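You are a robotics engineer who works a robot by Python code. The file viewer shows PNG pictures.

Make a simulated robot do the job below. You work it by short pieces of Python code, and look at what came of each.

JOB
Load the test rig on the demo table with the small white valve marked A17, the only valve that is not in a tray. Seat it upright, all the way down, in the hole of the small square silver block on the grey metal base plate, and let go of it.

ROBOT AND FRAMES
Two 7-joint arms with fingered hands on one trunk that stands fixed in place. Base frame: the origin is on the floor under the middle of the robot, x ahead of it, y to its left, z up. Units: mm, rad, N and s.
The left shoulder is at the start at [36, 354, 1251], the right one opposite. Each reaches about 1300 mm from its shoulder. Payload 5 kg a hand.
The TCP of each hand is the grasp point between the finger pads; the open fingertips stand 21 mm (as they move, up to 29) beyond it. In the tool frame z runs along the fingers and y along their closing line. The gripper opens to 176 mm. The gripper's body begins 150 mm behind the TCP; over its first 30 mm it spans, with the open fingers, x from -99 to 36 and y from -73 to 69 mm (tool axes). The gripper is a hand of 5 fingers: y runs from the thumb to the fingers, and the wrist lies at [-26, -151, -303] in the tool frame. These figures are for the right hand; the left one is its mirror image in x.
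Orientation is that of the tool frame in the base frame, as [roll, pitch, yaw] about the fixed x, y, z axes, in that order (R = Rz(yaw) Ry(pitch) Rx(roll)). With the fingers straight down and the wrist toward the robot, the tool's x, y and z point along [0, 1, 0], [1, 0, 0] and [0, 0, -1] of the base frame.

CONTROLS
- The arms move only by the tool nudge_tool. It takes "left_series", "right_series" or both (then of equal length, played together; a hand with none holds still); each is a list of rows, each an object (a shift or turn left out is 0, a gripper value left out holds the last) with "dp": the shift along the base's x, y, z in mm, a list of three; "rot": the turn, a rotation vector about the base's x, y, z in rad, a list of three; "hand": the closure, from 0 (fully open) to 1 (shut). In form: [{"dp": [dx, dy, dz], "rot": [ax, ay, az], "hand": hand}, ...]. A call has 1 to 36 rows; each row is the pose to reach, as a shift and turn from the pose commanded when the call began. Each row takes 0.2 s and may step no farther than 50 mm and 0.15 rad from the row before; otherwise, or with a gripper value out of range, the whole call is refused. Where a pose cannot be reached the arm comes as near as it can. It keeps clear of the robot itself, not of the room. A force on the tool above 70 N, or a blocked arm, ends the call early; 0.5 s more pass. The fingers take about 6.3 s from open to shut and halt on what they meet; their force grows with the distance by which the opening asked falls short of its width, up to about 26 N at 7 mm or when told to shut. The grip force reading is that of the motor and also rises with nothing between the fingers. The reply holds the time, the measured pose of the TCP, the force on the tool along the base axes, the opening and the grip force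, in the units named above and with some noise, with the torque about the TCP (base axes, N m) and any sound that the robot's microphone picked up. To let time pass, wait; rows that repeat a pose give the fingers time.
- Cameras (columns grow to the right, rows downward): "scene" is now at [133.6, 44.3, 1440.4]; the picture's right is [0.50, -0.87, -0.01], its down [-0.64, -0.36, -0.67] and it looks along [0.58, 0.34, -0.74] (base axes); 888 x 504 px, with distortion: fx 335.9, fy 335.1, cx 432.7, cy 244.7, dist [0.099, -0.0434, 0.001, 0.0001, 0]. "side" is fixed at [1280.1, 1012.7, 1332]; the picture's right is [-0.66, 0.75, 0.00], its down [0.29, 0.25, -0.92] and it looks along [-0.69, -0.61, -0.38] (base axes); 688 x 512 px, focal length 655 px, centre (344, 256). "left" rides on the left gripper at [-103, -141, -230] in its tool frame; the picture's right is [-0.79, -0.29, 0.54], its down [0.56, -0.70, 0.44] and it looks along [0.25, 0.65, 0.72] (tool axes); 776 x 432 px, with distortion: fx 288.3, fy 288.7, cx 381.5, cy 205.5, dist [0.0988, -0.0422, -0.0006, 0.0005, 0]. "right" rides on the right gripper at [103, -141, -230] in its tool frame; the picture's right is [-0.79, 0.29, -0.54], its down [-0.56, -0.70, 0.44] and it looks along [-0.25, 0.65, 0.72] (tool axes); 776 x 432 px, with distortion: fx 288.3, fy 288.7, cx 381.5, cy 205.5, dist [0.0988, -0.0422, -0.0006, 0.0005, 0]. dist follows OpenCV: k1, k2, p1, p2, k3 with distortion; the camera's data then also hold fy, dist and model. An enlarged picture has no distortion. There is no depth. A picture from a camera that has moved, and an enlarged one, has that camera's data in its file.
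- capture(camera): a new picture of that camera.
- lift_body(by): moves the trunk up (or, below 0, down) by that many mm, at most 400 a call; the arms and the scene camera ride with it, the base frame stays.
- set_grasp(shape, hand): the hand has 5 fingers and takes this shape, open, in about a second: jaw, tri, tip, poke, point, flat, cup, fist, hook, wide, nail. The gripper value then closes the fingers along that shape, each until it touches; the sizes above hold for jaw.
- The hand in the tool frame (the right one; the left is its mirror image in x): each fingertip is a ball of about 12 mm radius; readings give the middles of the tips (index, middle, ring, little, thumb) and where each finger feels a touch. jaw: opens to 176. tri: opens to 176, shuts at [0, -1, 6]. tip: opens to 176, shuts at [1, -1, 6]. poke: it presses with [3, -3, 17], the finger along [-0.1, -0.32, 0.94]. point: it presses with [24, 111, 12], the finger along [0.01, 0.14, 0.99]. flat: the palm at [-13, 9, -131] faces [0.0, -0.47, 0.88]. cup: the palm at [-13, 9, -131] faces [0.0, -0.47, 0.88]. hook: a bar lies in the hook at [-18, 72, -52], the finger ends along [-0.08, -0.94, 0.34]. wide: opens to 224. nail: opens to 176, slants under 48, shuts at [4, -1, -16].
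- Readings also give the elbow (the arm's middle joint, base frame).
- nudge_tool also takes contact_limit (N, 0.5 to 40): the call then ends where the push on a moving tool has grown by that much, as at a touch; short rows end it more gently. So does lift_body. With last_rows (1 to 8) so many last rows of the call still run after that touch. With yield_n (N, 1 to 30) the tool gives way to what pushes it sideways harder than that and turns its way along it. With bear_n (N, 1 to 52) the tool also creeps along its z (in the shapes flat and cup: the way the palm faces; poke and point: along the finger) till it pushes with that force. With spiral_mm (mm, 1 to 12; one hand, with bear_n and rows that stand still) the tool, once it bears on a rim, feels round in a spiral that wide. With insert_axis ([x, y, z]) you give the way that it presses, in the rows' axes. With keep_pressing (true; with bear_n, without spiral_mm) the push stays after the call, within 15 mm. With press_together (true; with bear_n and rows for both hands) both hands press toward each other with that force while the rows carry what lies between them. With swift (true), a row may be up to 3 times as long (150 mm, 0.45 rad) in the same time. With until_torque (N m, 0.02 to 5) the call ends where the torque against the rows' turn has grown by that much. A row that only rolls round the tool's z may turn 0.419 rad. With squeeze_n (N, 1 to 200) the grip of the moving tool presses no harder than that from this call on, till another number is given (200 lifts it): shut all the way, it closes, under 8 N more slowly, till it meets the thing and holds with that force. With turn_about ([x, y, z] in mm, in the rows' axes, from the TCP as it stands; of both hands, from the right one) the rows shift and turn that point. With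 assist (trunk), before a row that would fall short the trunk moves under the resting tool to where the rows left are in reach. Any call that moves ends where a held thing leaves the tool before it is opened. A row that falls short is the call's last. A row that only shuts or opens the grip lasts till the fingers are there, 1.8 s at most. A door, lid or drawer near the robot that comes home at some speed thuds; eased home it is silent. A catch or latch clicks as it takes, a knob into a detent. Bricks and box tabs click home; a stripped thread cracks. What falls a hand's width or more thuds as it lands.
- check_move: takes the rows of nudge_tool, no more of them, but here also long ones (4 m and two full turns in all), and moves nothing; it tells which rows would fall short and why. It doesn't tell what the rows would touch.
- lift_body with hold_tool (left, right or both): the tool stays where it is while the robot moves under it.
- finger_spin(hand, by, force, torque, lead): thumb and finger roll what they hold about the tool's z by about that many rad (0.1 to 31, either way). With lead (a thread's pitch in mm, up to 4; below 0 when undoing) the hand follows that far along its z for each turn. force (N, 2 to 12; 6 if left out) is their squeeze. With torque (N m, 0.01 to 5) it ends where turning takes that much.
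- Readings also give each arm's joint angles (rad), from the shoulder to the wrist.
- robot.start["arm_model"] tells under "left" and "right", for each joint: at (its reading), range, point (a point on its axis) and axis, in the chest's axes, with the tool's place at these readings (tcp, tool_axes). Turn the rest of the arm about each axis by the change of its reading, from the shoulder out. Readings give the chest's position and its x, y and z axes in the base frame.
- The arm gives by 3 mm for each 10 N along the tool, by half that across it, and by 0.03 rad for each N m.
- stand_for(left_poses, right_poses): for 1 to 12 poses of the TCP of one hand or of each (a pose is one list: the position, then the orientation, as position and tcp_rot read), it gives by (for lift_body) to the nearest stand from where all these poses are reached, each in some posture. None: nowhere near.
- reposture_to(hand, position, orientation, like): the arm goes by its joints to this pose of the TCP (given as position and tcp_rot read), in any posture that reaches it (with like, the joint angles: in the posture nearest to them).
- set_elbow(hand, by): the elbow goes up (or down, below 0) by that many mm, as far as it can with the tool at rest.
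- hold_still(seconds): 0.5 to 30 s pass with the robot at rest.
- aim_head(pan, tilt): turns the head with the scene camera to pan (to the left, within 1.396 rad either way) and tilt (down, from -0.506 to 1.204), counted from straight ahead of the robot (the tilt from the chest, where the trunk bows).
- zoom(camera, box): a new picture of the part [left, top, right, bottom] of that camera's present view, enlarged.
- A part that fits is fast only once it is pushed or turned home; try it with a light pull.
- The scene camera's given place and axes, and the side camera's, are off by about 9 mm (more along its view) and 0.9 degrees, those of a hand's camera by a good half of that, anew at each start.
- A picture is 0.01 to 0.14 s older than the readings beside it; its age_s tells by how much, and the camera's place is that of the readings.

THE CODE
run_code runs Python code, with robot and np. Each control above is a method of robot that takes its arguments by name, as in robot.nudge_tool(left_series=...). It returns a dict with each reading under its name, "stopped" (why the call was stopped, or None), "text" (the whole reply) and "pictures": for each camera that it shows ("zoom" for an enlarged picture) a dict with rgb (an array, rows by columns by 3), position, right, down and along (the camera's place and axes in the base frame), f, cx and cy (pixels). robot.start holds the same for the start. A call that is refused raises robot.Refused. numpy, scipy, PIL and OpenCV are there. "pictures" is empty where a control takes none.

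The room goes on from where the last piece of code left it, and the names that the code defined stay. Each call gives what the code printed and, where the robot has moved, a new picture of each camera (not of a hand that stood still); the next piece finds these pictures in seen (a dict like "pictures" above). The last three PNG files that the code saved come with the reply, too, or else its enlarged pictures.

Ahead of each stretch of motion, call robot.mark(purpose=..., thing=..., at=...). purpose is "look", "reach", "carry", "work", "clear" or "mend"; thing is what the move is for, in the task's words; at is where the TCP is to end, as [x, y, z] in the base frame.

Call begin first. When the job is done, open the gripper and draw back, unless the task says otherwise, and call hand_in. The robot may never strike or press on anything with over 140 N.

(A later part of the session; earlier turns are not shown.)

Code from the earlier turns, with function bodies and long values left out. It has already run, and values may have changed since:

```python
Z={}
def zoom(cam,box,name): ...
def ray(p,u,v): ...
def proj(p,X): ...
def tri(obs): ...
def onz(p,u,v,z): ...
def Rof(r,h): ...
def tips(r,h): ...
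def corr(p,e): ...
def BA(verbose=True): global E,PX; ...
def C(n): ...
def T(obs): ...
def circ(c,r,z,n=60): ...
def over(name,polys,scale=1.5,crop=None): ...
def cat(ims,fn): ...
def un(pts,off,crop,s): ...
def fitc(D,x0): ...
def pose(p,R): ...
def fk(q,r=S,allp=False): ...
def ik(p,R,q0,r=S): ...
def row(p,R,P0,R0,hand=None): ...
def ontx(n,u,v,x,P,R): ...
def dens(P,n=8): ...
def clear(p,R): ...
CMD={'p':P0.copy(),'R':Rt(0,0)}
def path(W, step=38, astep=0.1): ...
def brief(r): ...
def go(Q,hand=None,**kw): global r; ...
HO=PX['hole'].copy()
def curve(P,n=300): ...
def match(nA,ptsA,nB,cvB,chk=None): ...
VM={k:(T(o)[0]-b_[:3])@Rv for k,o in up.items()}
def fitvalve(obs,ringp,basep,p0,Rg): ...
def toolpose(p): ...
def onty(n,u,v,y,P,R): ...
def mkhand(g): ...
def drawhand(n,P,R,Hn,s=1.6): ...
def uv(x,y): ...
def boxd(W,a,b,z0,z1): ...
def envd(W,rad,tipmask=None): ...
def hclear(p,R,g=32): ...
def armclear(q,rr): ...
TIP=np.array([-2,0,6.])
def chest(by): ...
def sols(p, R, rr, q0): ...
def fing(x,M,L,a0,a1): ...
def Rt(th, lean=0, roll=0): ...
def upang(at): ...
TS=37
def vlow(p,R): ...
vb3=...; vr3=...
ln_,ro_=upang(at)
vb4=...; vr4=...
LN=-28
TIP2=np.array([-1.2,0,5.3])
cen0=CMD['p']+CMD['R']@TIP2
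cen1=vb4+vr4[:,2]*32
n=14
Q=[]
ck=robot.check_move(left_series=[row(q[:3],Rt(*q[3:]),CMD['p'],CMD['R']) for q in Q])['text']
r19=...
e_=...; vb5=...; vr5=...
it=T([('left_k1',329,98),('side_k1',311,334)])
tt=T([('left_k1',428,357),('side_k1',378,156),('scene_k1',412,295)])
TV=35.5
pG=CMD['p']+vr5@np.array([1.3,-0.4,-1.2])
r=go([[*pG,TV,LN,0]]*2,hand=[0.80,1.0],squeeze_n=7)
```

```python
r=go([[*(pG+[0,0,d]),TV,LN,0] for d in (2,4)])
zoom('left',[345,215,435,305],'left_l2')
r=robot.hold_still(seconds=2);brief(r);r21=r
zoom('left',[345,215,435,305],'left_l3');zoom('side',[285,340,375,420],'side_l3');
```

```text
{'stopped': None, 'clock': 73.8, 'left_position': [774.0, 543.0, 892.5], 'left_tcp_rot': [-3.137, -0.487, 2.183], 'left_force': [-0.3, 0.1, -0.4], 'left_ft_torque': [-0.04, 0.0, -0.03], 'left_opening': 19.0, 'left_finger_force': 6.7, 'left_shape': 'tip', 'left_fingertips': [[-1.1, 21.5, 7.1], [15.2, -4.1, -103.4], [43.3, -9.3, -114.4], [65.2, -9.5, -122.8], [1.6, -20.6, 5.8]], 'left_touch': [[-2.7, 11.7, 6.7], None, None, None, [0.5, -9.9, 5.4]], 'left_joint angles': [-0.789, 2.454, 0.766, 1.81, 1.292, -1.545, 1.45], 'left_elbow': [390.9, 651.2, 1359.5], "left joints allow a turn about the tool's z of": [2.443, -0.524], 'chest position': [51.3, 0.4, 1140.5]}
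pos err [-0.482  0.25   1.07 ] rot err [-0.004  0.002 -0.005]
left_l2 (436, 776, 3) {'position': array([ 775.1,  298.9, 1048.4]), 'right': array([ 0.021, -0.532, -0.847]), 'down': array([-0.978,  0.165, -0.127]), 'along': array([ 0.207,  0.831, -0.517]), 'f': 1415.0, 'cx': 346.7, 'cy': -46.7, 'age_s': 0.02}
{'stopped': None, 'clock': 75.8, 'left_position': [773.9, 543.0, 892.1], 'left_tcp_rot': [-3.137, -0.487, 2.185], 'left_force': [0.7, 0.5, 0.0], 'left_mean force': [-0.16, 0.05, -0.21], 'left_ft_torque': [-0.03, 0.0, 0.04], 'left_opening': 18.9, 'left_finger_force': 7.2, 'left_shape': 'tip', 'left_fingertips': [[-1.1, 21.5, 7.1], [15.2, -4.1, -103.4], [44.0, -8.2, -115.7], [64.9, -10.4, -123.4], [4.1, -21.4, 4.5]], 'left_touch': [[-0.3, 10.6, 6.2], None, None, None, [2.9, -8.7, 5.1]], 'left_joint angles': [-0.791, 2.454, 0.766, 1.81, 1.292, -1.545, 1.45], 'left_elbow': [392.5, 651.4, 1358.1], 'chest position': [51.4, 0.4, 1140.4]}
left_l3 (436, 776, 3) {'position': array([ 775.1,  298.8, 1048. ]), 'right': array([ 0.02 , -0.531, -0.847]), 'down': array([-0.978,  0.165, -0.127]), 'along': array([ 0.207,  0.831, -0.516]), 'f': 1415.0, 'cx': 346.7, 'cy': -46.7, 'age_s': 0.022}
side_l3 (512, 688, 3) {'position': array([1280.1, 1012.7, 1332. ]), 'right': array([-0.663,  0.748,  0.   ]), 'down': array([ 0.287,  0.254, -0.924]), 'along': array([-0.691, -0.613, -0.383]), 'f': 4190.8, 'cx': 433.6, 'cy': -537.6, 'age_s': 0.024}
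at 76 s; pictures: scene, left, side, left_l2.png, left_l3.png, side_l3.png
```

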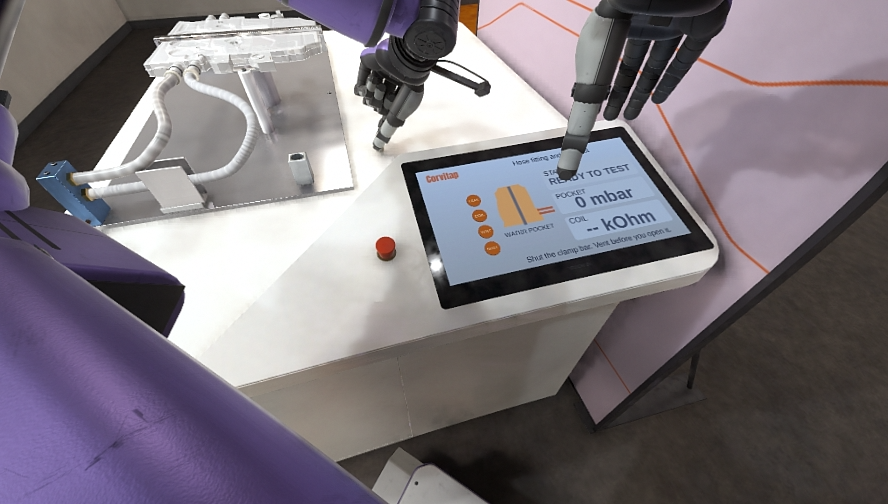

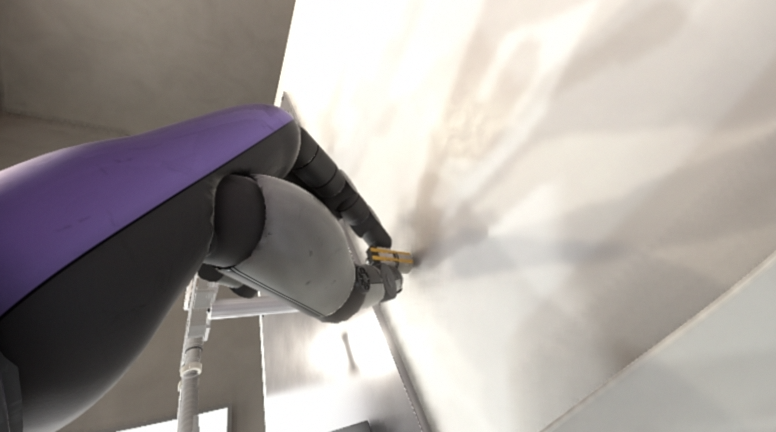

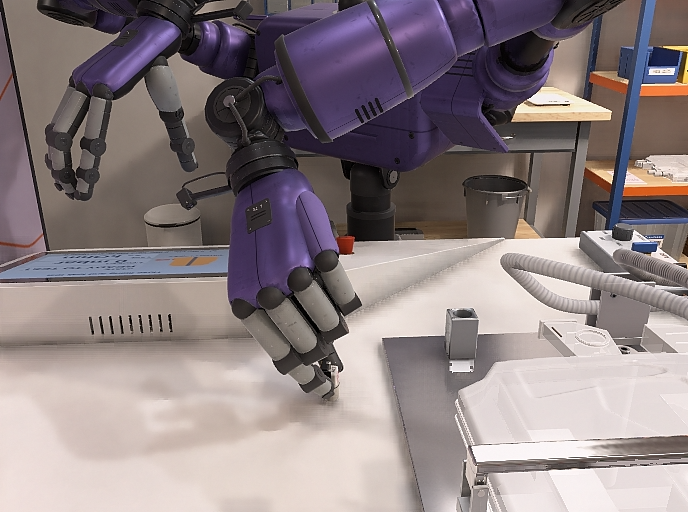

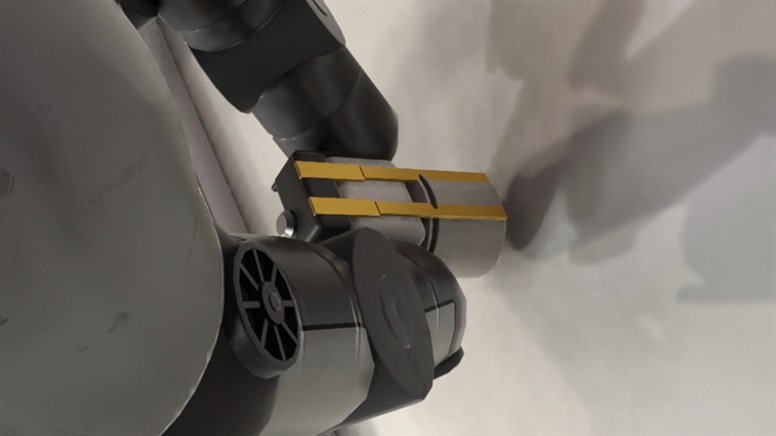

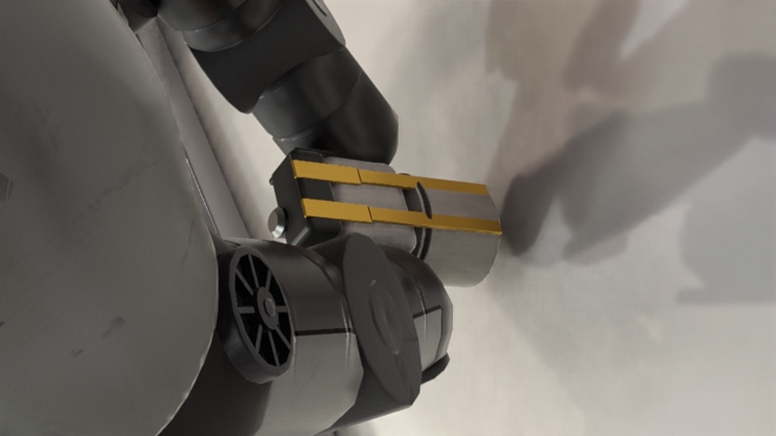

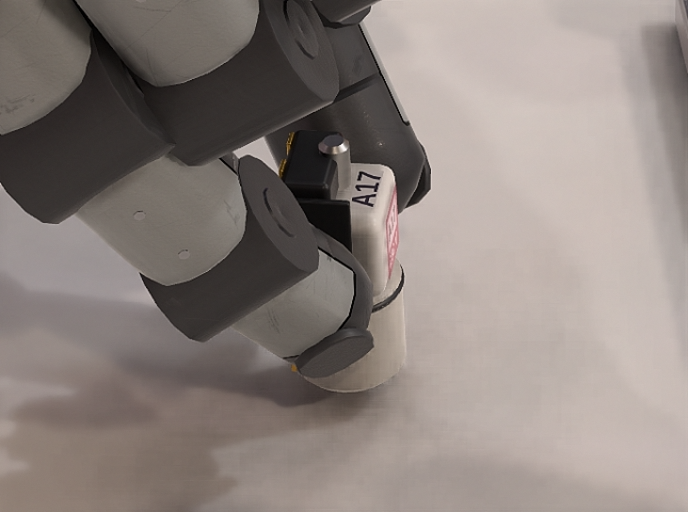

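```python
r=go([[*(pG+[0,0,3]),TV,LN,0]]*3,squeeze_n=4.5)
zoom('left',[345,215,435,305],'left_l4')
r=robot.hold_still(seconds=1.5);brief(r);r22=r
zoom('left',[345,215,435,305],'left_l5');zoom('side',[285,340,375,420],'side_l5');
```

```text
{'stopped': None, 'clock': 76.9, 'left_position': [774.5, 543.8, 890.5], 'left_tcp_rot': [-3.137, -0.487, 2.185], 'left_force': [-0.1, 1.0, 0.4], 'left_mean force': [0.06, 0.04, -0.46], 'left_ft_torque': [-0.02, 0.01, -0.01], 'left_opening': 17.5, 'left_finger_force': 4.5, 'left_shape': 'tip', 'left_fingertips': [[-1.6, 21.1, 7.6], [15.4, -5.2, -100.1], [44.1, -8.3, -112.0], [64.6, -10.7, -121.6], [3.0, -21.4, 5.0]], 'left_touch': [[-1.0, 10.8, 6.7], None, None, None, [1.7, -9.8, 4.8]], 'left_joint angles': [-0.791, 2.454, 0.766, 1.812, 1.29, -1.543, 1.452], 'left_elbow': [390.8, 650.3, 1360.9], "left joints allow a turn about the tool's z of": [2.443, -0.524], 'chest position': [51.4, 0.4, 1140.5]}
pos err [0.018 1.05  0.07 ] rot err [-0.004  0.002 -0.003]
left_l4 (436, 776, 3) {'position': array([ 775.5,  299.3, 1046.2]), 'right': array([ 0.02 , -0.531, -0.847]), 'down': array([-0.978,  0.167, -0.128]), 'along': array([ 0.209,  0.831, -0.516]), 'f': 1415.0, 'cx': 346.7, 'cy': -46.7, 'age_s': 0.04}
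{'stopped': None, 'clock': 78.4, 'left_position': [774.4, 543.8, 890.6], 'left_tcp_rot': [-3.137, -0.487, 2.185], 'left_force': [0.3, 0.4, -0.1], 'left_mean force': [0.05, 0.12, -0.4], 'left_ft_torque': [0.0, 0.01, 0.0], 'left_opening': 17.4, 'left_finger_force': 4.6, 'left_shape': 'tip', 'left_fingertips': [[-1.6, 21.1, 7.6], [14.0, -5.1, -98.2], [44.9, -8.2, -110.7], [63.8, -11.6, -121.5], [3.0, -21.4, 5.0]], 'left_touch': [[-1.4, 10.8, 7.1], None, None, None, [2.0, -9.5, 4.9]], 'left_joint angles': [-0.791, 2.454, 0.766, 1.812, 1.29, -1.543, 1.452], 'left_elbow': [390.8, 650.3, 1360.9], 'chest position': [51.4, 0.4, 1140.4]}
left_l5 (436, 776, 3) {'position': array([ 775.5,  299.3, 1046.3]), 'right': array([ 0.02 , -0.531, -0.847]), 'down': array([-0.978,  0.167, -0.128]), 'along': array([ 0.209,  0.831, -0.516]), 'f': 1415.0, 'cx': 346.7, 'cy': -46.7, 'age_s': 0.042}
side_l5 (512, 688, 3) {'position': array([1280.1, 1012.7, 1332. ]), 'right': array([-0.663,  0.748,  0.   ]), 'down': array([ 0.287,  0.254, -0.924]), 'along': array([-0.691, -0.613, -0.383]), 'f': 4190.8, 'cx': 433.6, 'cy': -537.6, 'age_s': 0.044}
at 78 s; pictures: scene, side, left_l4.png, left_l5.png, side_l5.png
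```

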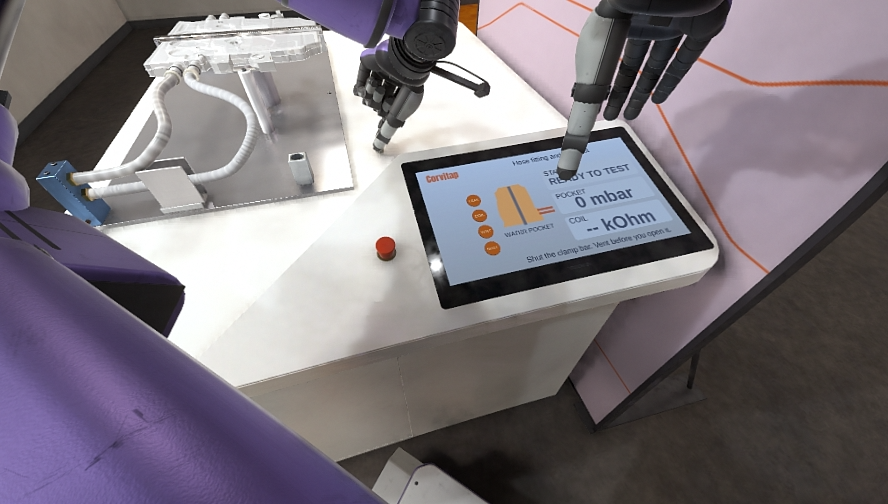

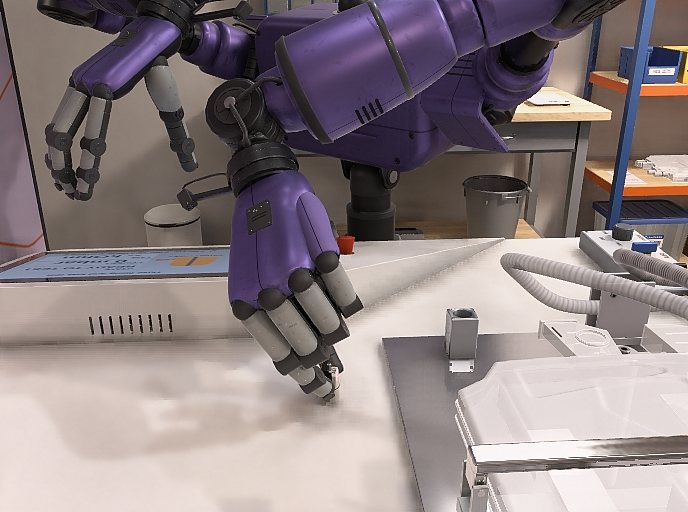

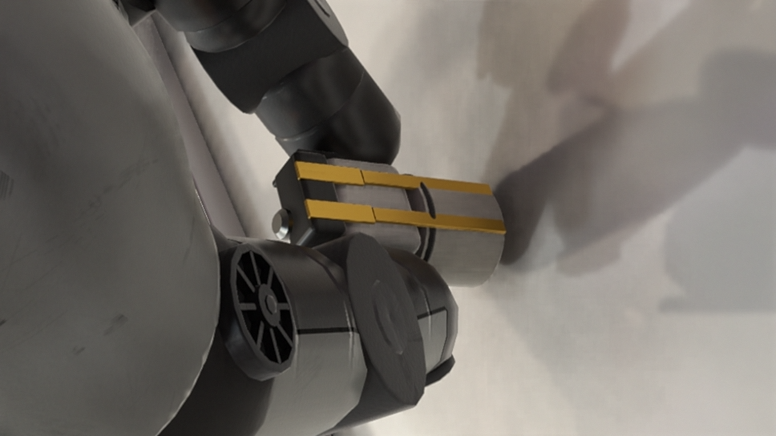

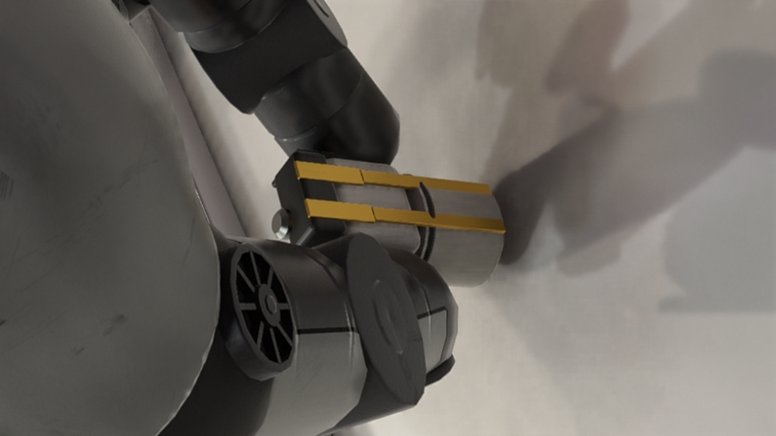

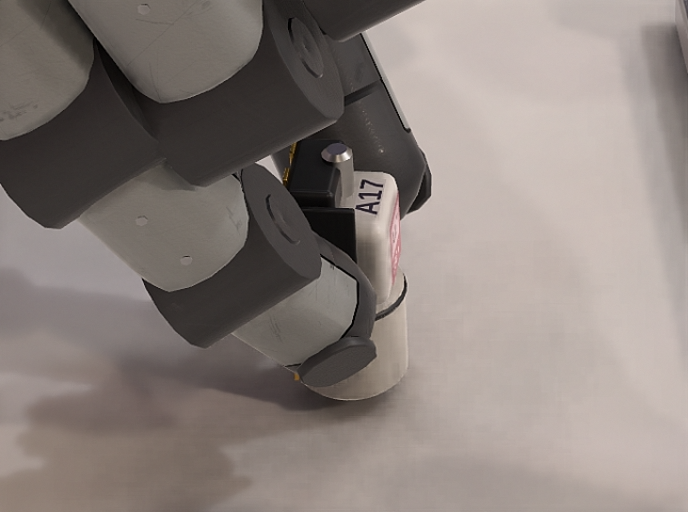

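```python
P22=np.array(r22['left_position']);R22=Rof(r22,'left')
vb6,vr6,e_=fitvalve([('pin','left_l5',277,222),('blade1','left_l5',297,170),('blade2','left_l5',307,208),('b1bot','left_l5',490,189),('b2bot','left_l5',503,227),('pin','side_l5',336,150)],
[('side_l5',380,315),('side_l5',400,300),('side_l5',406,285),('left_l5',427,245)],[('left_l5',480,285),('left_l5',498,264),('side_l5',320,395),('side_l5',350,401),('side_l5',385,393),('side_l5',406,373)],vb5+[0,0,3],vr5)
at=R22.T@vr6[:,2];bt=R22.T@(vb6-P22);ln_,ro_=upang(at);print(vb6,vr6[:,2],e_,at,bt,ln_,ro_)
TI=28;RI=Rt(TI,ln_,ro_);A=HO+[0,0,9]-RI@bt;print(A,[hclear(A-[0,0,d],RI,30) for d in (0,25)])
Q=path([[*CMD['p'],TV,LN,0],[755,550,930,34,LN,ro_*.3],[690,575,975,31,(LN+ln_)/2,ro_*.7],[620,602,977,28.5,ln_,ro_],[*A,TI,ln_,ro_]],step=24)
print(len(Q),min(min(hclear(q[:3],Rt(*q[3:]),25).values()) for q in Q))
ck=robot.check_move(left_series=[row(q[:3],Rt(*q[3:]),CMD['p'],CMD['R']) for q in list(Q)+[np.r_[A-[0,0,28],TI,ln_,ro_]]])['text'];print(ck)
if ck.startswith('every') and e_<0.7:
    robot.mark(purpose='carry',thing='small white valve A17',at=[float(a) for a in A-[0,0,25]])
    r=go(Q);r23=r
    zoom('left',[360,215,450,305],'left_m1');zoom('side',[420,260,510,340],'side_m1');zoom('scene',[273,128,323,168],'scene_m1');
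```

```text
[771.116 548.984 855.451] [ 0.062 -0.002  0.998] 0.4215936609594565 [ 0.434  0.046 -0.899] [-11.032   0.46   33.929] -25.762356601273204 2.6145322191963256
[581.912 612.554 966.083] [{'hose1': 36, 'hose2': 157, 'block': 27, 'post': 183, 'hous': 162, 'clip': 173, 'cons': 163, 'plate': 132}, {'hose1': 22, 'hose2': 152, 'block': 4, 'post': 181, 'hous': 162, 'clip': 172, 'cons': 139, 'plate': 107}]
14 26
every row is in reach
left fingertips at the last pose, as now bent (base frame): [[601.0, 624.0, 932.0], [588.0, 582.0, 1033.0], [574.0, 599.0, 1057.0], [564.0, 610.0, 1075.0], [560.0, 607.0, 934.0]]
{'stopped': None, 'clock': 81.6, 'left_position': [581.9, 611.5, 964.8], 'left_tcp_rot': [3.092, -0.447, 2.079], 'left_force': [0.2, -0.1, -1.8], 'left_ft_torque': [-0.05, 0.05, 0.01], 'left_opening': 17.4, 'left_finger_force': 4.1, 'left_shape': 'tip', 'left_fingertips': [[-1.6, 21.1, 7.6], [14.0, -5.1, -98.2], [44.9, -8.2, -110.7], [63.8, -11.6, -121.5], [3.0, -21.4, 5.0]], 'left_touch': [[-1.6, 10.9, 6.9], None, None, None, [2.4, -9.9, 5.1]], 'left_joint angles': [-0.368, 1.991, 0.651, 2.351, 1.157, -1.717, 1.346], 'left_elbow': [188.1, 804.1, 1322.4], "left joints allow a turn about the tool's z of": [3.84, -1.571], 'chest position': [51.1, -0.6, 1140.5]}
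pos err [-0.012 -1.054 -1.283] rot err [-0.002 -0.    -0.002]
left_m1 (436, 776, 3) {'position': array([ 540.1,  372.8, 1123.4]), 'right': array([ 0.005, -0.541, -0.841]), 'down': array([-0.938,  0.288, -0.191]), 'along': array([ 0.345,  0.79 , -0.506]), 'f': 1413.4, 'cx': 273.5, 'cy': -46.2, 'age_s': 0.046}
side_m1 (512, 688, 3) {'position': array([1280.1, 1012.7, 1332. ]), 'right': array([-0.663,  0.748,  0.   ]), 'down': array([ 0.287,  0.254, -0.924]), 'along': array([-0.691, -0.613, -0.383]), 'f': 4190.8, 'cx': -430.4, 'cy': -25.6, 'age_s': 0.015}
scene_m1 (505, 888, 3) {'position': array([ 160.3,   44.2, 1328. ]), 'right': array([ 0.497, -0.868, -0.007]), 'down': array([-0.643, -0.363, -0.674]), 'along': array([ 0.583,  0.34 , -0.738]), 'f': 4278.1, 'cx': 2124.0, 'cy': 1462.7, 'age_s': 0.042}
at 82 s; pictures: scene, left, side, left_m1.png, side_m1.png, scene_m1.png
```

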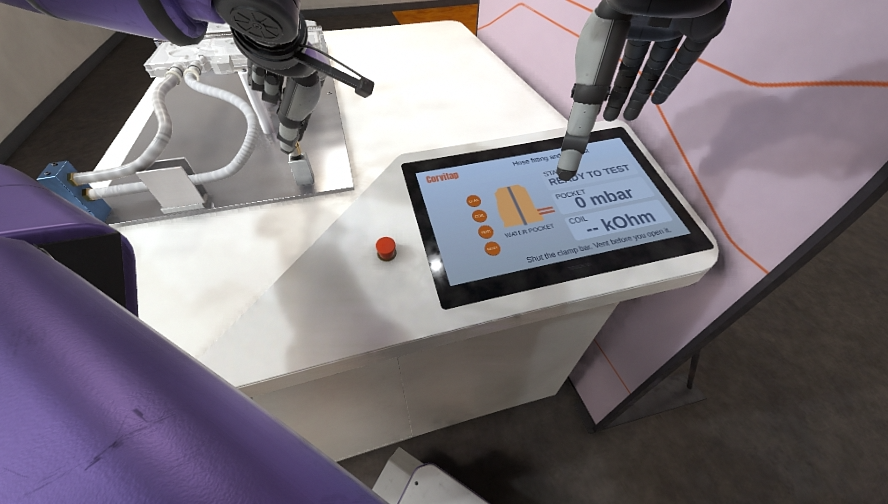

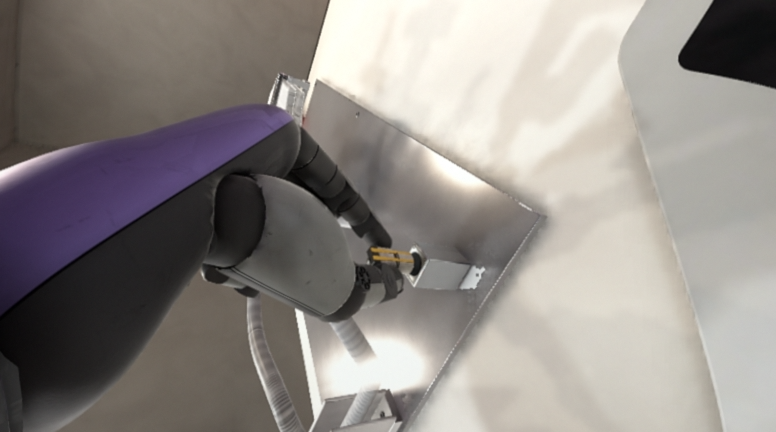

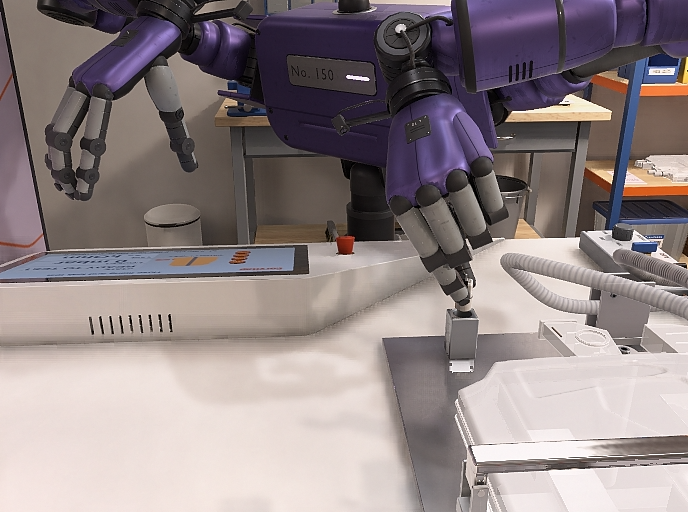

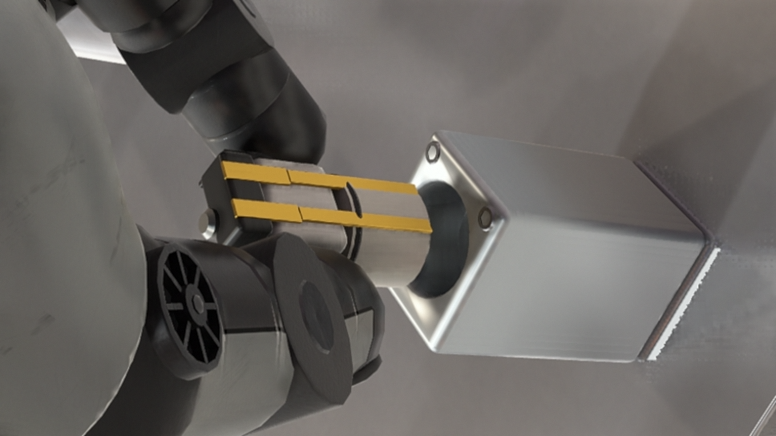

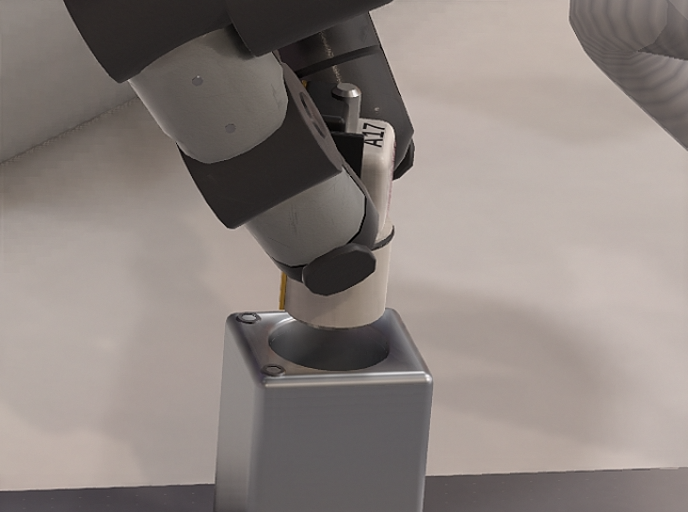

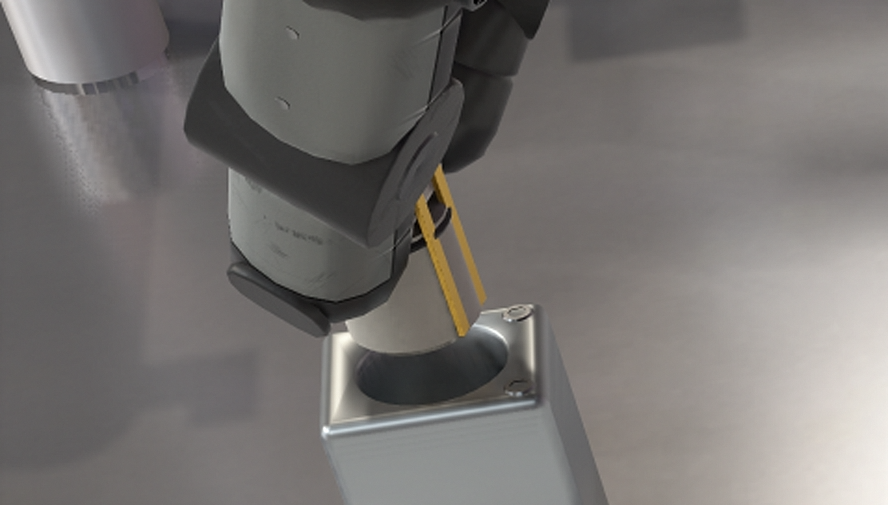

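```python
def reg(n,s1,s2):
    d=(np.array([s1,s2])-proj(C(n),np.array([PX['s1'],PX['s2']])));print(n,d.round(1).tolist());d=d.mean(0);Z[n]['cx']+=d[0];Z[n]['cy']+=d[1]
reg('left_m1',(485,217),(432,152));reg('side_m1',(248,317.5),(272,370));reg('scene_m1',(517,388),(516,313))
vb7,vr7,e_=fitvalve([('pin','left_m1',204,222),('blade1','left_m1',224,170),('blade2','left_m1',234,208),('b1bot','left_m1',417,189),('b2bot','left_m1',430,227),('pin','side_m1',346,87),('b1bot','scene_m1',484,298),('b2bot','scene_m1',465,332)],
[('side_m1',382,243),('side_m1',393,232),('left_m1',354,245)],[('left_m1',407,285),('left_m1',425,264),('side_m1',305,324),('side_m1',335,329),('side_m1',365,325),('side_m1',384,311),('scene_m1',352,338),('scene_m1',380,353),('scene_m1',420,353),('scene_m1',450,343)],HO+[0,0,8],Rof(r23,'left')@R22.T@vr6)
hc=fitc({'left_m1':[(432,181),(455,192),(469,235),(455,282),(425,298)],'side_m1':[(269,342),(290,361),(330,371),(370,367),(390,347)],'scene_m1':[(356,378),(375,398),(420,404),(470,392),(508,355)]},[*HO,12.5]);print(hc)
print(vb7-HO,vb7-hc[0][:3],vr7[:,2],e_)
pl=[circ(hc[0],12.5,hc[0][2]),vb7+circ([0,0],11,0)@vr7.T,circ(vb7,11,hc[0][2])]
cat([over('left_m1',pl,3,[330,130,520,330]),over('side_m1',pl,3,[230,230,440,410]),over('scene_m1',pl,3,[320,260,550,440])],'ov.png')
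```

```text
left_m1 [[-3.0, 5.8], [-2.5, 5.9]]
side_m1 [[-1.2, -0.1], [-1.5, -0.6]]
scene_m1 [[-0.4, 1.8], [0.2, -0.7]]
(array([581.582, 617.967, 921.804,  12.607]), np.float64(0.3068014295583204))
[ 0.267 -0.353  8.8  ] [ 0.168 -0.545  8.786] [-0.011  0.014  1.   ] 0.32899685435538517
at 82 s; pictures: ov.png
```

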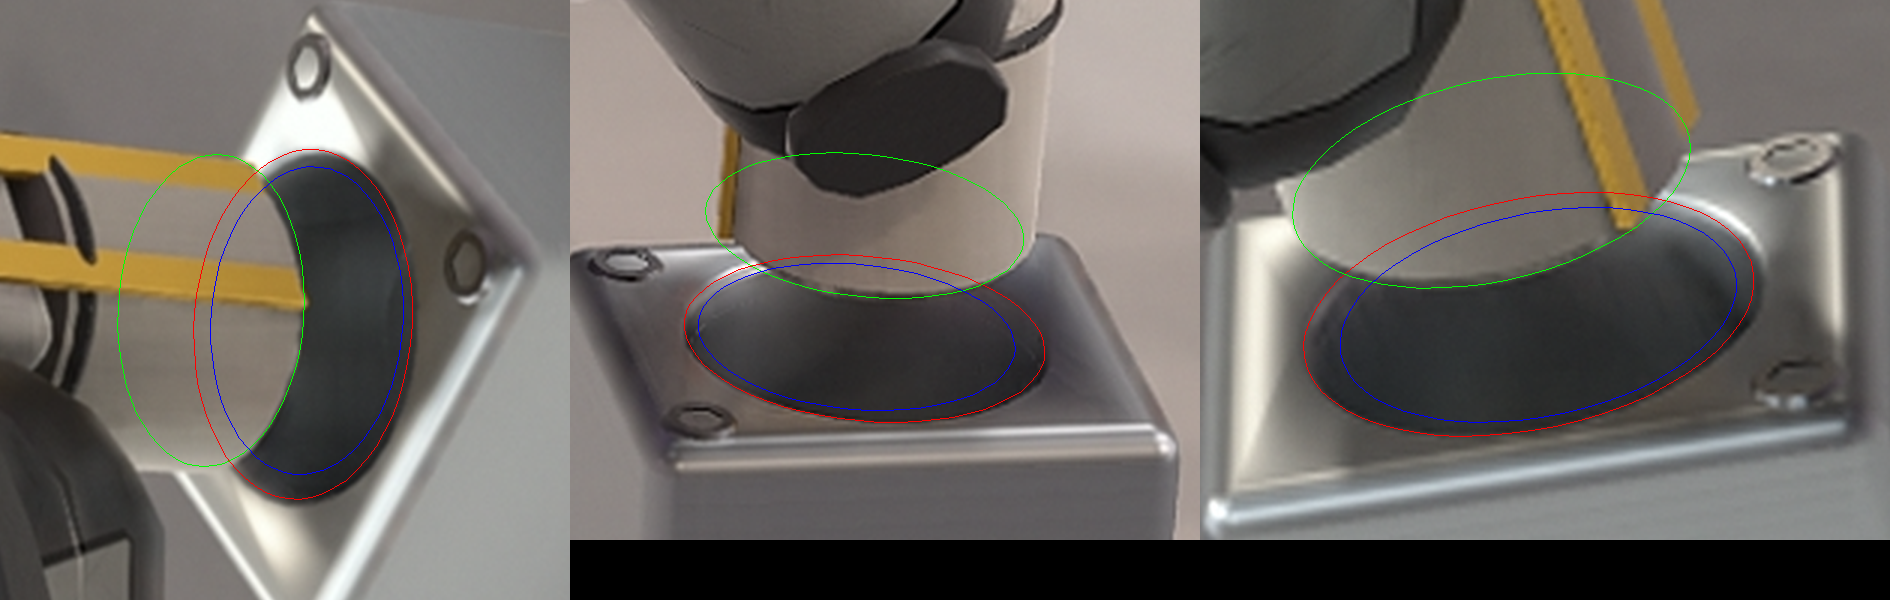

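```python
robot.mark(purpose='carry',thing='small white valve A17',at=[float(a) for a in A-[0,0,25]])
r=go([[*(A-[0,0,d]),TI,ln_,ro_] for d in (3,6,8,10,12,15,18,21,23,24.5,26,27.5)],contact_limit=2.5);r24=r
zoom('left',[360,215,450,305],'left_n1');zoom('side',[420,260,510,340],'side_n1');zoom('scene',[273,128,323,168],'scene_n1');
```

```text
clock: 84.8
left_position: [581.0, 613.3, 940.5]
left_tcp_rot: [3.095, -0.45, 2.08]
left_force: [-1.0, 0.2, 1.0]
left_ft_torque: [0.01, -0.02, 0.01]
left_opening: 17.4
left_finger_force: 5.0
left_shape: tip
left_fingertips: [[-1.6, 21.1, 7.6], [14.0, -5.1, -98.2], [44.9, -8.2, -110.7], [63.8, -11.6, -121.5], [3.0, -21.4, 5.0]]
left_touch: [[-1.9, 10.8, 6.9], -, -, -, [2.7, -10.0, 5.6]]
left_joint angles: [-0.405, 1.995, 0.627, 2.358, 1.122, -1.696, 1.381]
left_elbow: [194.0, 798.3, 1316.4]
right_position: [723.9, 83.6, 1046.5]
right_tcp_rot: [-3.141, 0.0, 1.571]
right_force: [-0.2, -0.7, -0.1]
right_ft_torque: [-0.02, -0.04, 0.0]
right_opening: 175.3
right_finger_force: 0.2
right_shape: jaw
right_fingertips: [[11.9, 99.6, 6.9], [-18.8, 100.3, 7.0], [-48.0, 101.3, -0.1], [-75.2, 97.9, -32.3], [0.0, -100.8, 3.6]]
right_joint angles: [2.082, 0.168, -1.527, 1.717, -1.848, 1.606, -1.604]
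right_elbow: [518.1, -400.5, 1324.6]
left joints allow a turn about the tool's z of: [4.014, -1.571]
trunk travel left (down, up): [-300.0, 501.0]
chest position: [50.9, -0.6, 1140.6]
chest axes: [[0.9888, 0.0, -0.1492], [0.0, 1.0, -0.0001], [0.1492, 0.0001, 0.9888]]
head pan, tilt: [0.52, 0.819]
stopped in row 12 (left hand): the force on the tool changed by as much as was asked; the commanded pose now lies on the row's line, as far along as the tool got
pos err [-0.912  0.746  1.917] rot err [-0.001  0.004  0.   ]
left_n1 (436, 776, 3) {'position': array([ 543.3,  373.3, 1098.3]), 'right': array([ 0.001, -0.54 , -0.842]), 'down': array([-0.94 ,  0.287, -0.185]), 'along': array([ 0.342,  0.791, -0.507]), 'f': 1413.4, 'cx': 273.5, 'cy': -46.2, 'age_s': 0.027}
side_n1 (512, 688, 3) {'position': array([1280.1, 1012.7, 1332. ]), 'right': array([-0.663,  0.748,  0.   ]), 'down': array([ 0.287,  0.254, -0.924]), 'along': array([-0.691, -0.613, -0.383]), 'f': 4190.8, 'cx': -430.4, 'cy': -25.6, 'age_s': 0.028}
scene_n1 (505, 888, 3) {'position': array([ 160.1,   44.2, 1328. ]), 'right': array([ 0.497, -0.868, -0.007]), 'down': array([-0.643, -0.363, -0.674]), 'along': array([ 0.583,  0.34 , -0.738]), 'f': 4278.1, 'cx': 2124.0, 'cy': 1462.7, 'age_s': 0.023}
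at 85 s; pictures: scene, left, side, left_n1.png, side_n1.png, scene_n1.png
```

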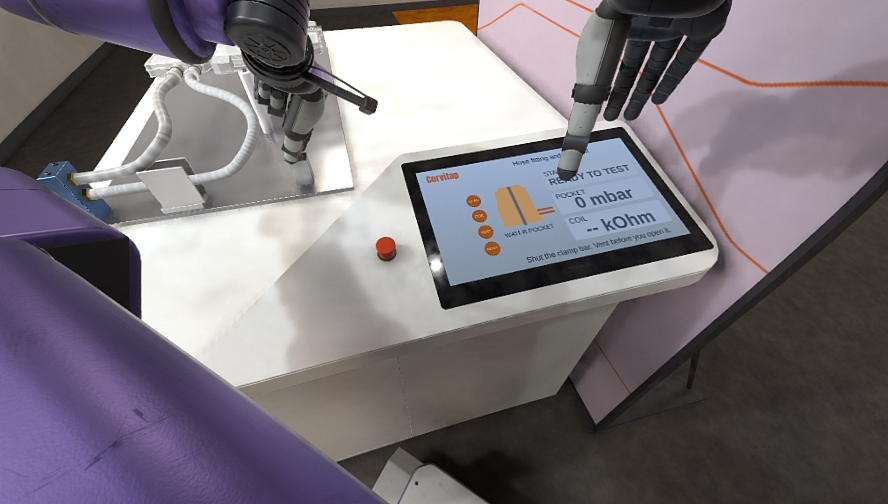

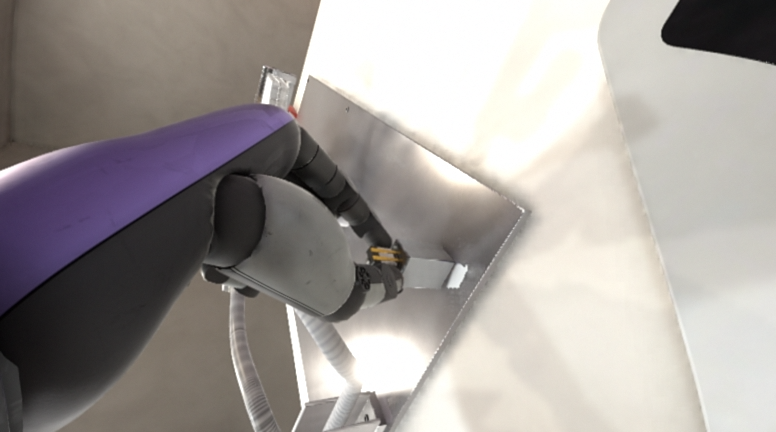

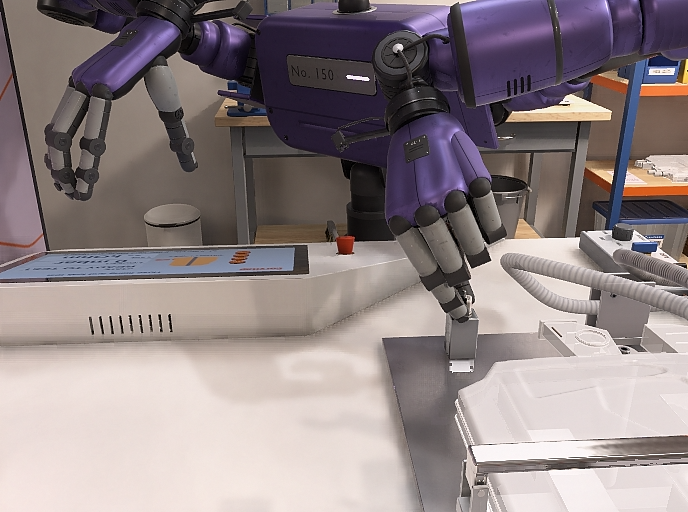

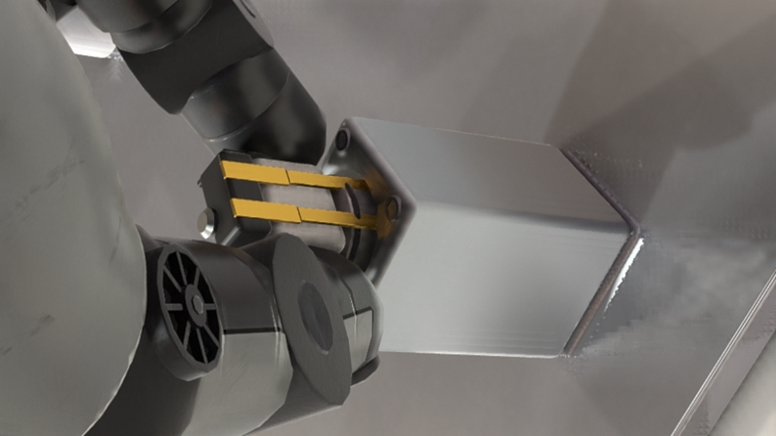

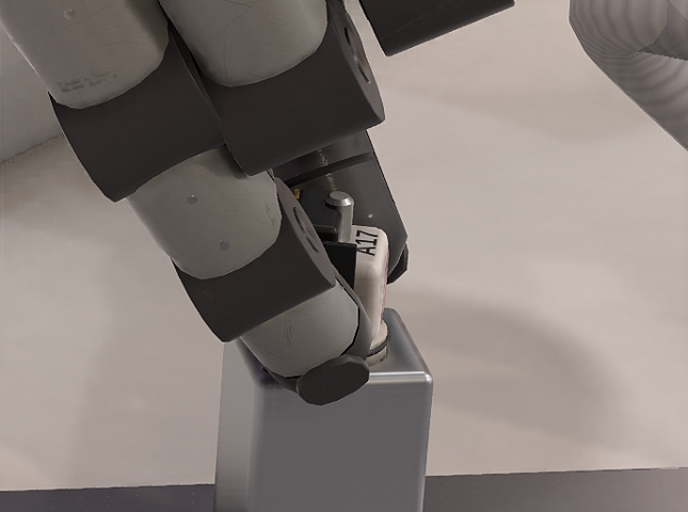

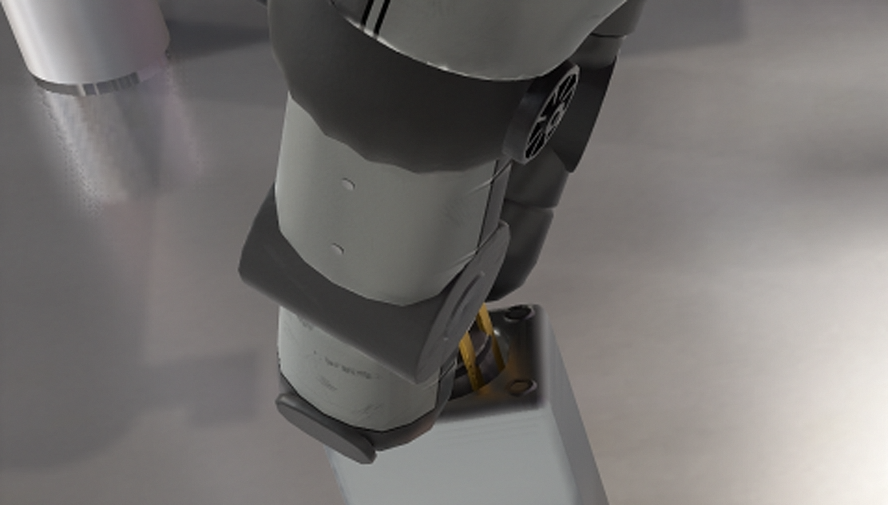

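```python
reg('left_n1',(393,208),(342,139));reg('side_n1',(248,317.5),(272,370))
a=T([('left_n1',202,222),('side_n1',338,196)]);print(a,'foot below the rim',HO[2]-(a[0][2]-VM['pin'][2]))
CMD['p']=np.array([A[0],A[1],940.4]);p0=CMD['p'].copy()
robot.mark(purpose='work',thing='small white valve A17',at=[float(a) for a in p0-[0,0,1]])
r=go([[*(p0-[0,0,d]),TI,ln_,ro_] for d in (1,2,3)],contact_limit=3.5);r25=r
zoom('left',[360,215,450,305],'left_n2');zoom('side',[420,260,510,340],'side_n2');
```

```text
left_n1 [[-2.6, -1.2], [-3.3, -2.0]]
side_n1 [[-1.2, -0.1], [-1.5, -0.6]]
(array([580.292, 617.001, 955.374]), np.float64(0.032680926798717515)) foot below the rim 15.645906479432028
{'stopped': None, 'clock': 85.7, 'left_position': [581.9, 613.3, 939.7], 'left_tcp_rot': [3.095, -0.45, 2.08], 'left_force': [0.0, 0.2, 4.7], 'left_ft_torque': [0.03, -0.02, 0.0], 'left_opening': 17.5, 'left_finger_force': 4.7, 'left_shape': 'tip', 'left_fingertips': [[-1.1, 22.0, 6.7], [14.0, -5.1, -98.2], [44.9, -8.2, -110.7], [63.8, -11.6, -121.5], [3.6, -20.6, 5.1]], 'left_touch': [[-1.6, 12.4, 7.9], None, None, None, [3.0, -9.7, 4.9]], 'left_joint angles': [-0.407, 1.997, 0.625, 2.36, 1.119, -1.695, 1.384], 'left_elbow': [194.3, 800.3, 1318.5], "left joints allow a turn about the tool's z of": [4.189, -1.571], 'chest position': [50.8, -0.8, 1140.6]}
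pos err [-0.012  0.746  2.3  ] rot err [-0.001  0.004  0.   ]
left_n2 (436, 776, 3) {'position': array([ 542.1,  372.1, 1096.7]), 'right': array([ 0.002, -0.54 , -0.842]), 'down': array([-0.941,  0.285, -0.184]), 'along': array([ 0.34 ,  0.792, -0.507]), 'f': 1413.4, 'cx': 273.5, 'cy': -46.2, 'age_s': 0.044}
side_n2 (512, 688, 3) {'position': array([1280.1, 1012.7, 1332. ]), 'right': array([-0.663,  0.748,  0.   ]), 'down': array([ 0.287,  0.254, -0.924]), 'along': array([-0.691, -0.613, -0.383]), 'f': 4190.8, 'cx': -430.4, 'cy': -25.6, 'age_s': 0.046}
at 86 s; pictures: scene, side, left_n2.png, side_n2.png
```

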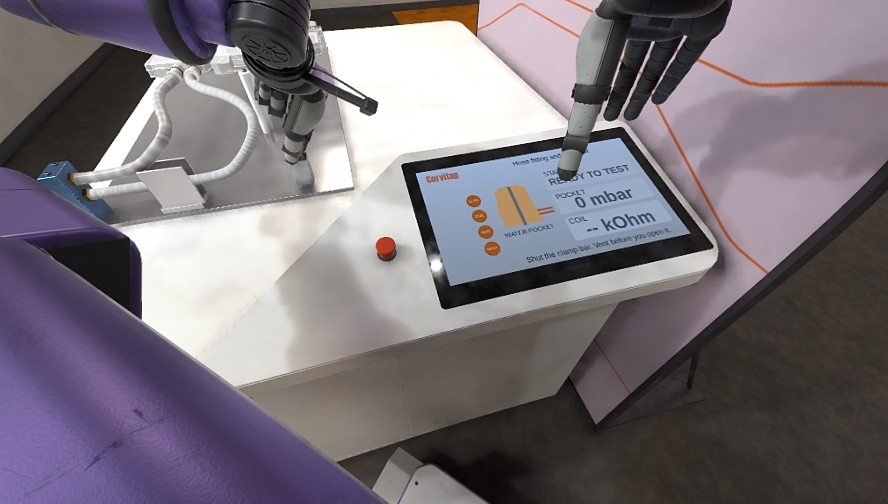

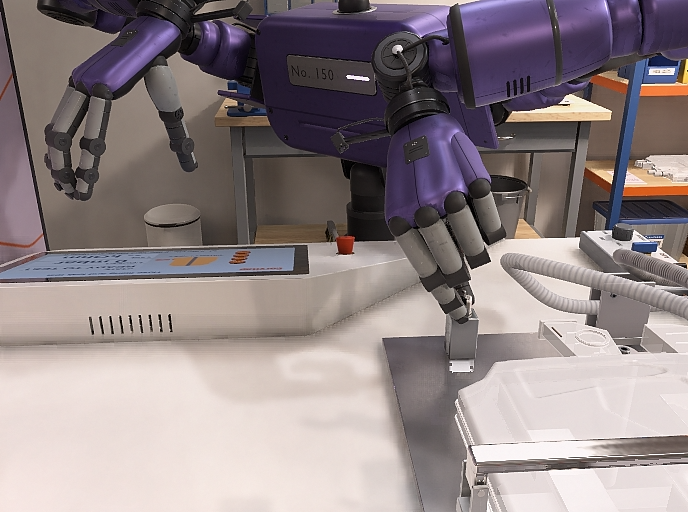

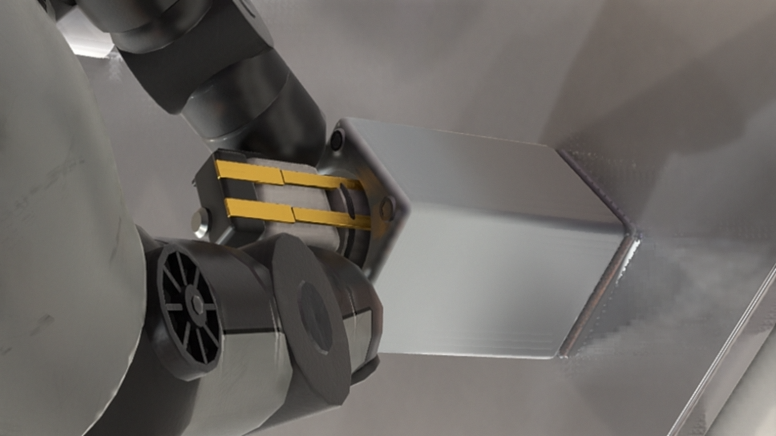

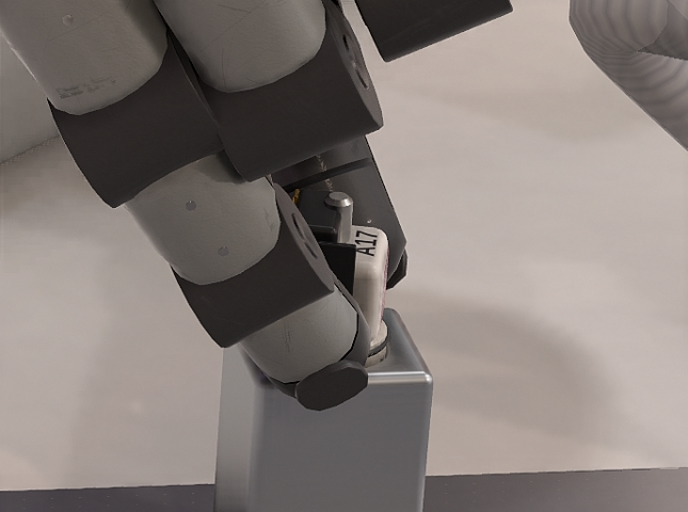

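```python
END=np.array([690,530,1090.])
robot.mark(purpose='clear',thing='small white valve A17',at=[float(a) for a in END])
p1=np.array([A[0],A[1],940.0])
r=go([[*p1,TI,ln_,ro_]]*2,hand=[0.86,0.74])
print(hclear(p1,RI,36))
if r['left_opening']>35 and not r.get('left_touch'):
    Q=path([[*p1,TI,ln_,ro_],[p1[0]+4,p1[1]-6,975,TI,ln_,ro_],[625,575,1045,TI-2,ln_,ro_],[*END,20,-20,0]],step=28)
    print(min(min(hclear(q[:3],Rt(*q[3:]),36).values()) for q in Q))
    ck=robot.check_move(left_series=[row(q[:3],Rt(*q[3:]),CMD['p'],CMD['R']) for q in Q])['text'];print(ck)
    if ck.startswith('every'): r=go(Q)
zoom('side',[420,260,510,340],'side_z');zoom('scene',[273,128,323,168],'scene_z');
u=proj(corr(robot.capture(camera='left')['pictures']['left'],E['left']),HO+[0,0,10]);print(u)
if 30<u[0]<745 and 30<u[1]<400: zoom('left',[u[0]-30,u[1]-30,u[0]+30,u[1]+30],'left_z')
```

```text
{'stopped': None, 'clock': 87.4, 'left_position': [581.2, 614.5, 940.2], 'left_tcp_rot': [3.095, -0.45, 2.08], 'left_force': [0.5, 0.6, -0.1], 'left_ft_torque': [-0.04, 0.01, -0.02], 'left_opening': 46.0, 'left_finger_force': 0.1, 'left_shape': 'tip', 'left_fingertips': [[0.3, 36.4, 7.4], [14.5, -5.2, -84.0], [43.9, -10.9, -98.3], [64.6, -13.2, -110.2], [1.1, -37.1, 4.8]], 'left_joint angles': [-0.403, 1.993, 0.623, 2.36, 1.121, -1.695, 1.379], 'left_elbow': [196.8, 798.7, 1316.7], "left joints allow a turn about the tool's z of": [4.014, -1.571], 'chest position': [51.0, -0.6, 1140.6]}
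pos err [-0.712  1.946  0.2  ] rot err [-0.001  0.004  0.   ]
{'hose1': 21, 'hose2': 152, 'block': 7, 'post': 181, 'hous': 162, 'clip': 171, 'cons': 138, 'plate': 105}
15
every row is in reach
left fingertips at the last pose, as now bent (base frame): [[723.0, 545.0, 1084.0], [689.0, 515.0, 1174.0], [677.0, 534.0, 1198.0], [670.0, 547.0, 1215.0], [654.0, 520.0, 1086.0]]
{'stopped': None, 'clock': 90.1, 'left_position': [690.1, 529.3, 1090.3], 'left_tcp_rot': [-3.141, -0.35, 1.914], 'left_force': [0.1, -0.1, 0.2], 'left_ft_torque': [0.0, -0.07, -0.01], 'left_opening': 50.0, 'left_finger_force': 0.0, 'left_shape': 'tip', 'left_fingertips': [[-7.5, 34.5, 7.3], [19.9, -6.5, -81.9], [44.0, -12.1, -97.1], [63.0, -13.8, -108.6], [1.1, -37.1, 4.8]], 'left_joint angles': [-0.389, 2.211, 0.85, 2.044, 1.419, -1.564, 1.133], 'left_elbow': [233.8, 740.4, 1403.5], "left joints allow a turn about the tool's z of": [2.618, -1.047], 'chest position': [50.8, 0.4, 1139.6]}
pos err [ 0.1 -0.7  0.3] rot err [ 0.001  0.001 -0.006]
side_z (512, 688, 3) {'position': array([1280.1, 1012.7, 1332. ]), 'right': array([-0.663,  0.748,  0.   ]), 'down': array([ 0.287,  0.254, -0.924]), 'along': array([-0.691, -0.613, -0.383]), 'f': 4190.8, 'cx': -430.4, 'cy': -25.6, 'age_s': 0.025}
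scene_z (505, 888, 3) {'position': array([ 160.4,   44.2, 1327.3]), 'right': array([ 0.497, -0.868, -0.007]), 'down': array([-0.643, -0.363, -0.674]), 'along': array([ 0.583,  0.34 , -0.738]), 'f': 4278.1, 'cx': 2124.0, 'cy': 1462.7, 'age_s': 0.019}
[441.405 373.844]
left_z (436, 776, 3) {'position': array([ 618.2,  316.4, 1271.3]), 'right': array([-0.082, -0.622, -0.779]), 'down': array([-0.889,  0.399, -0.224]), 'along': array([ 0.45 ,  0.674, -0.586]), 'f': 2214.6, 'cx': -58.9, 'cy': -1034.3, 'age_s': 0.023}
at 90 s; pictures: scene, left, side, side_z.png, scene_z.png, left_z.png
```

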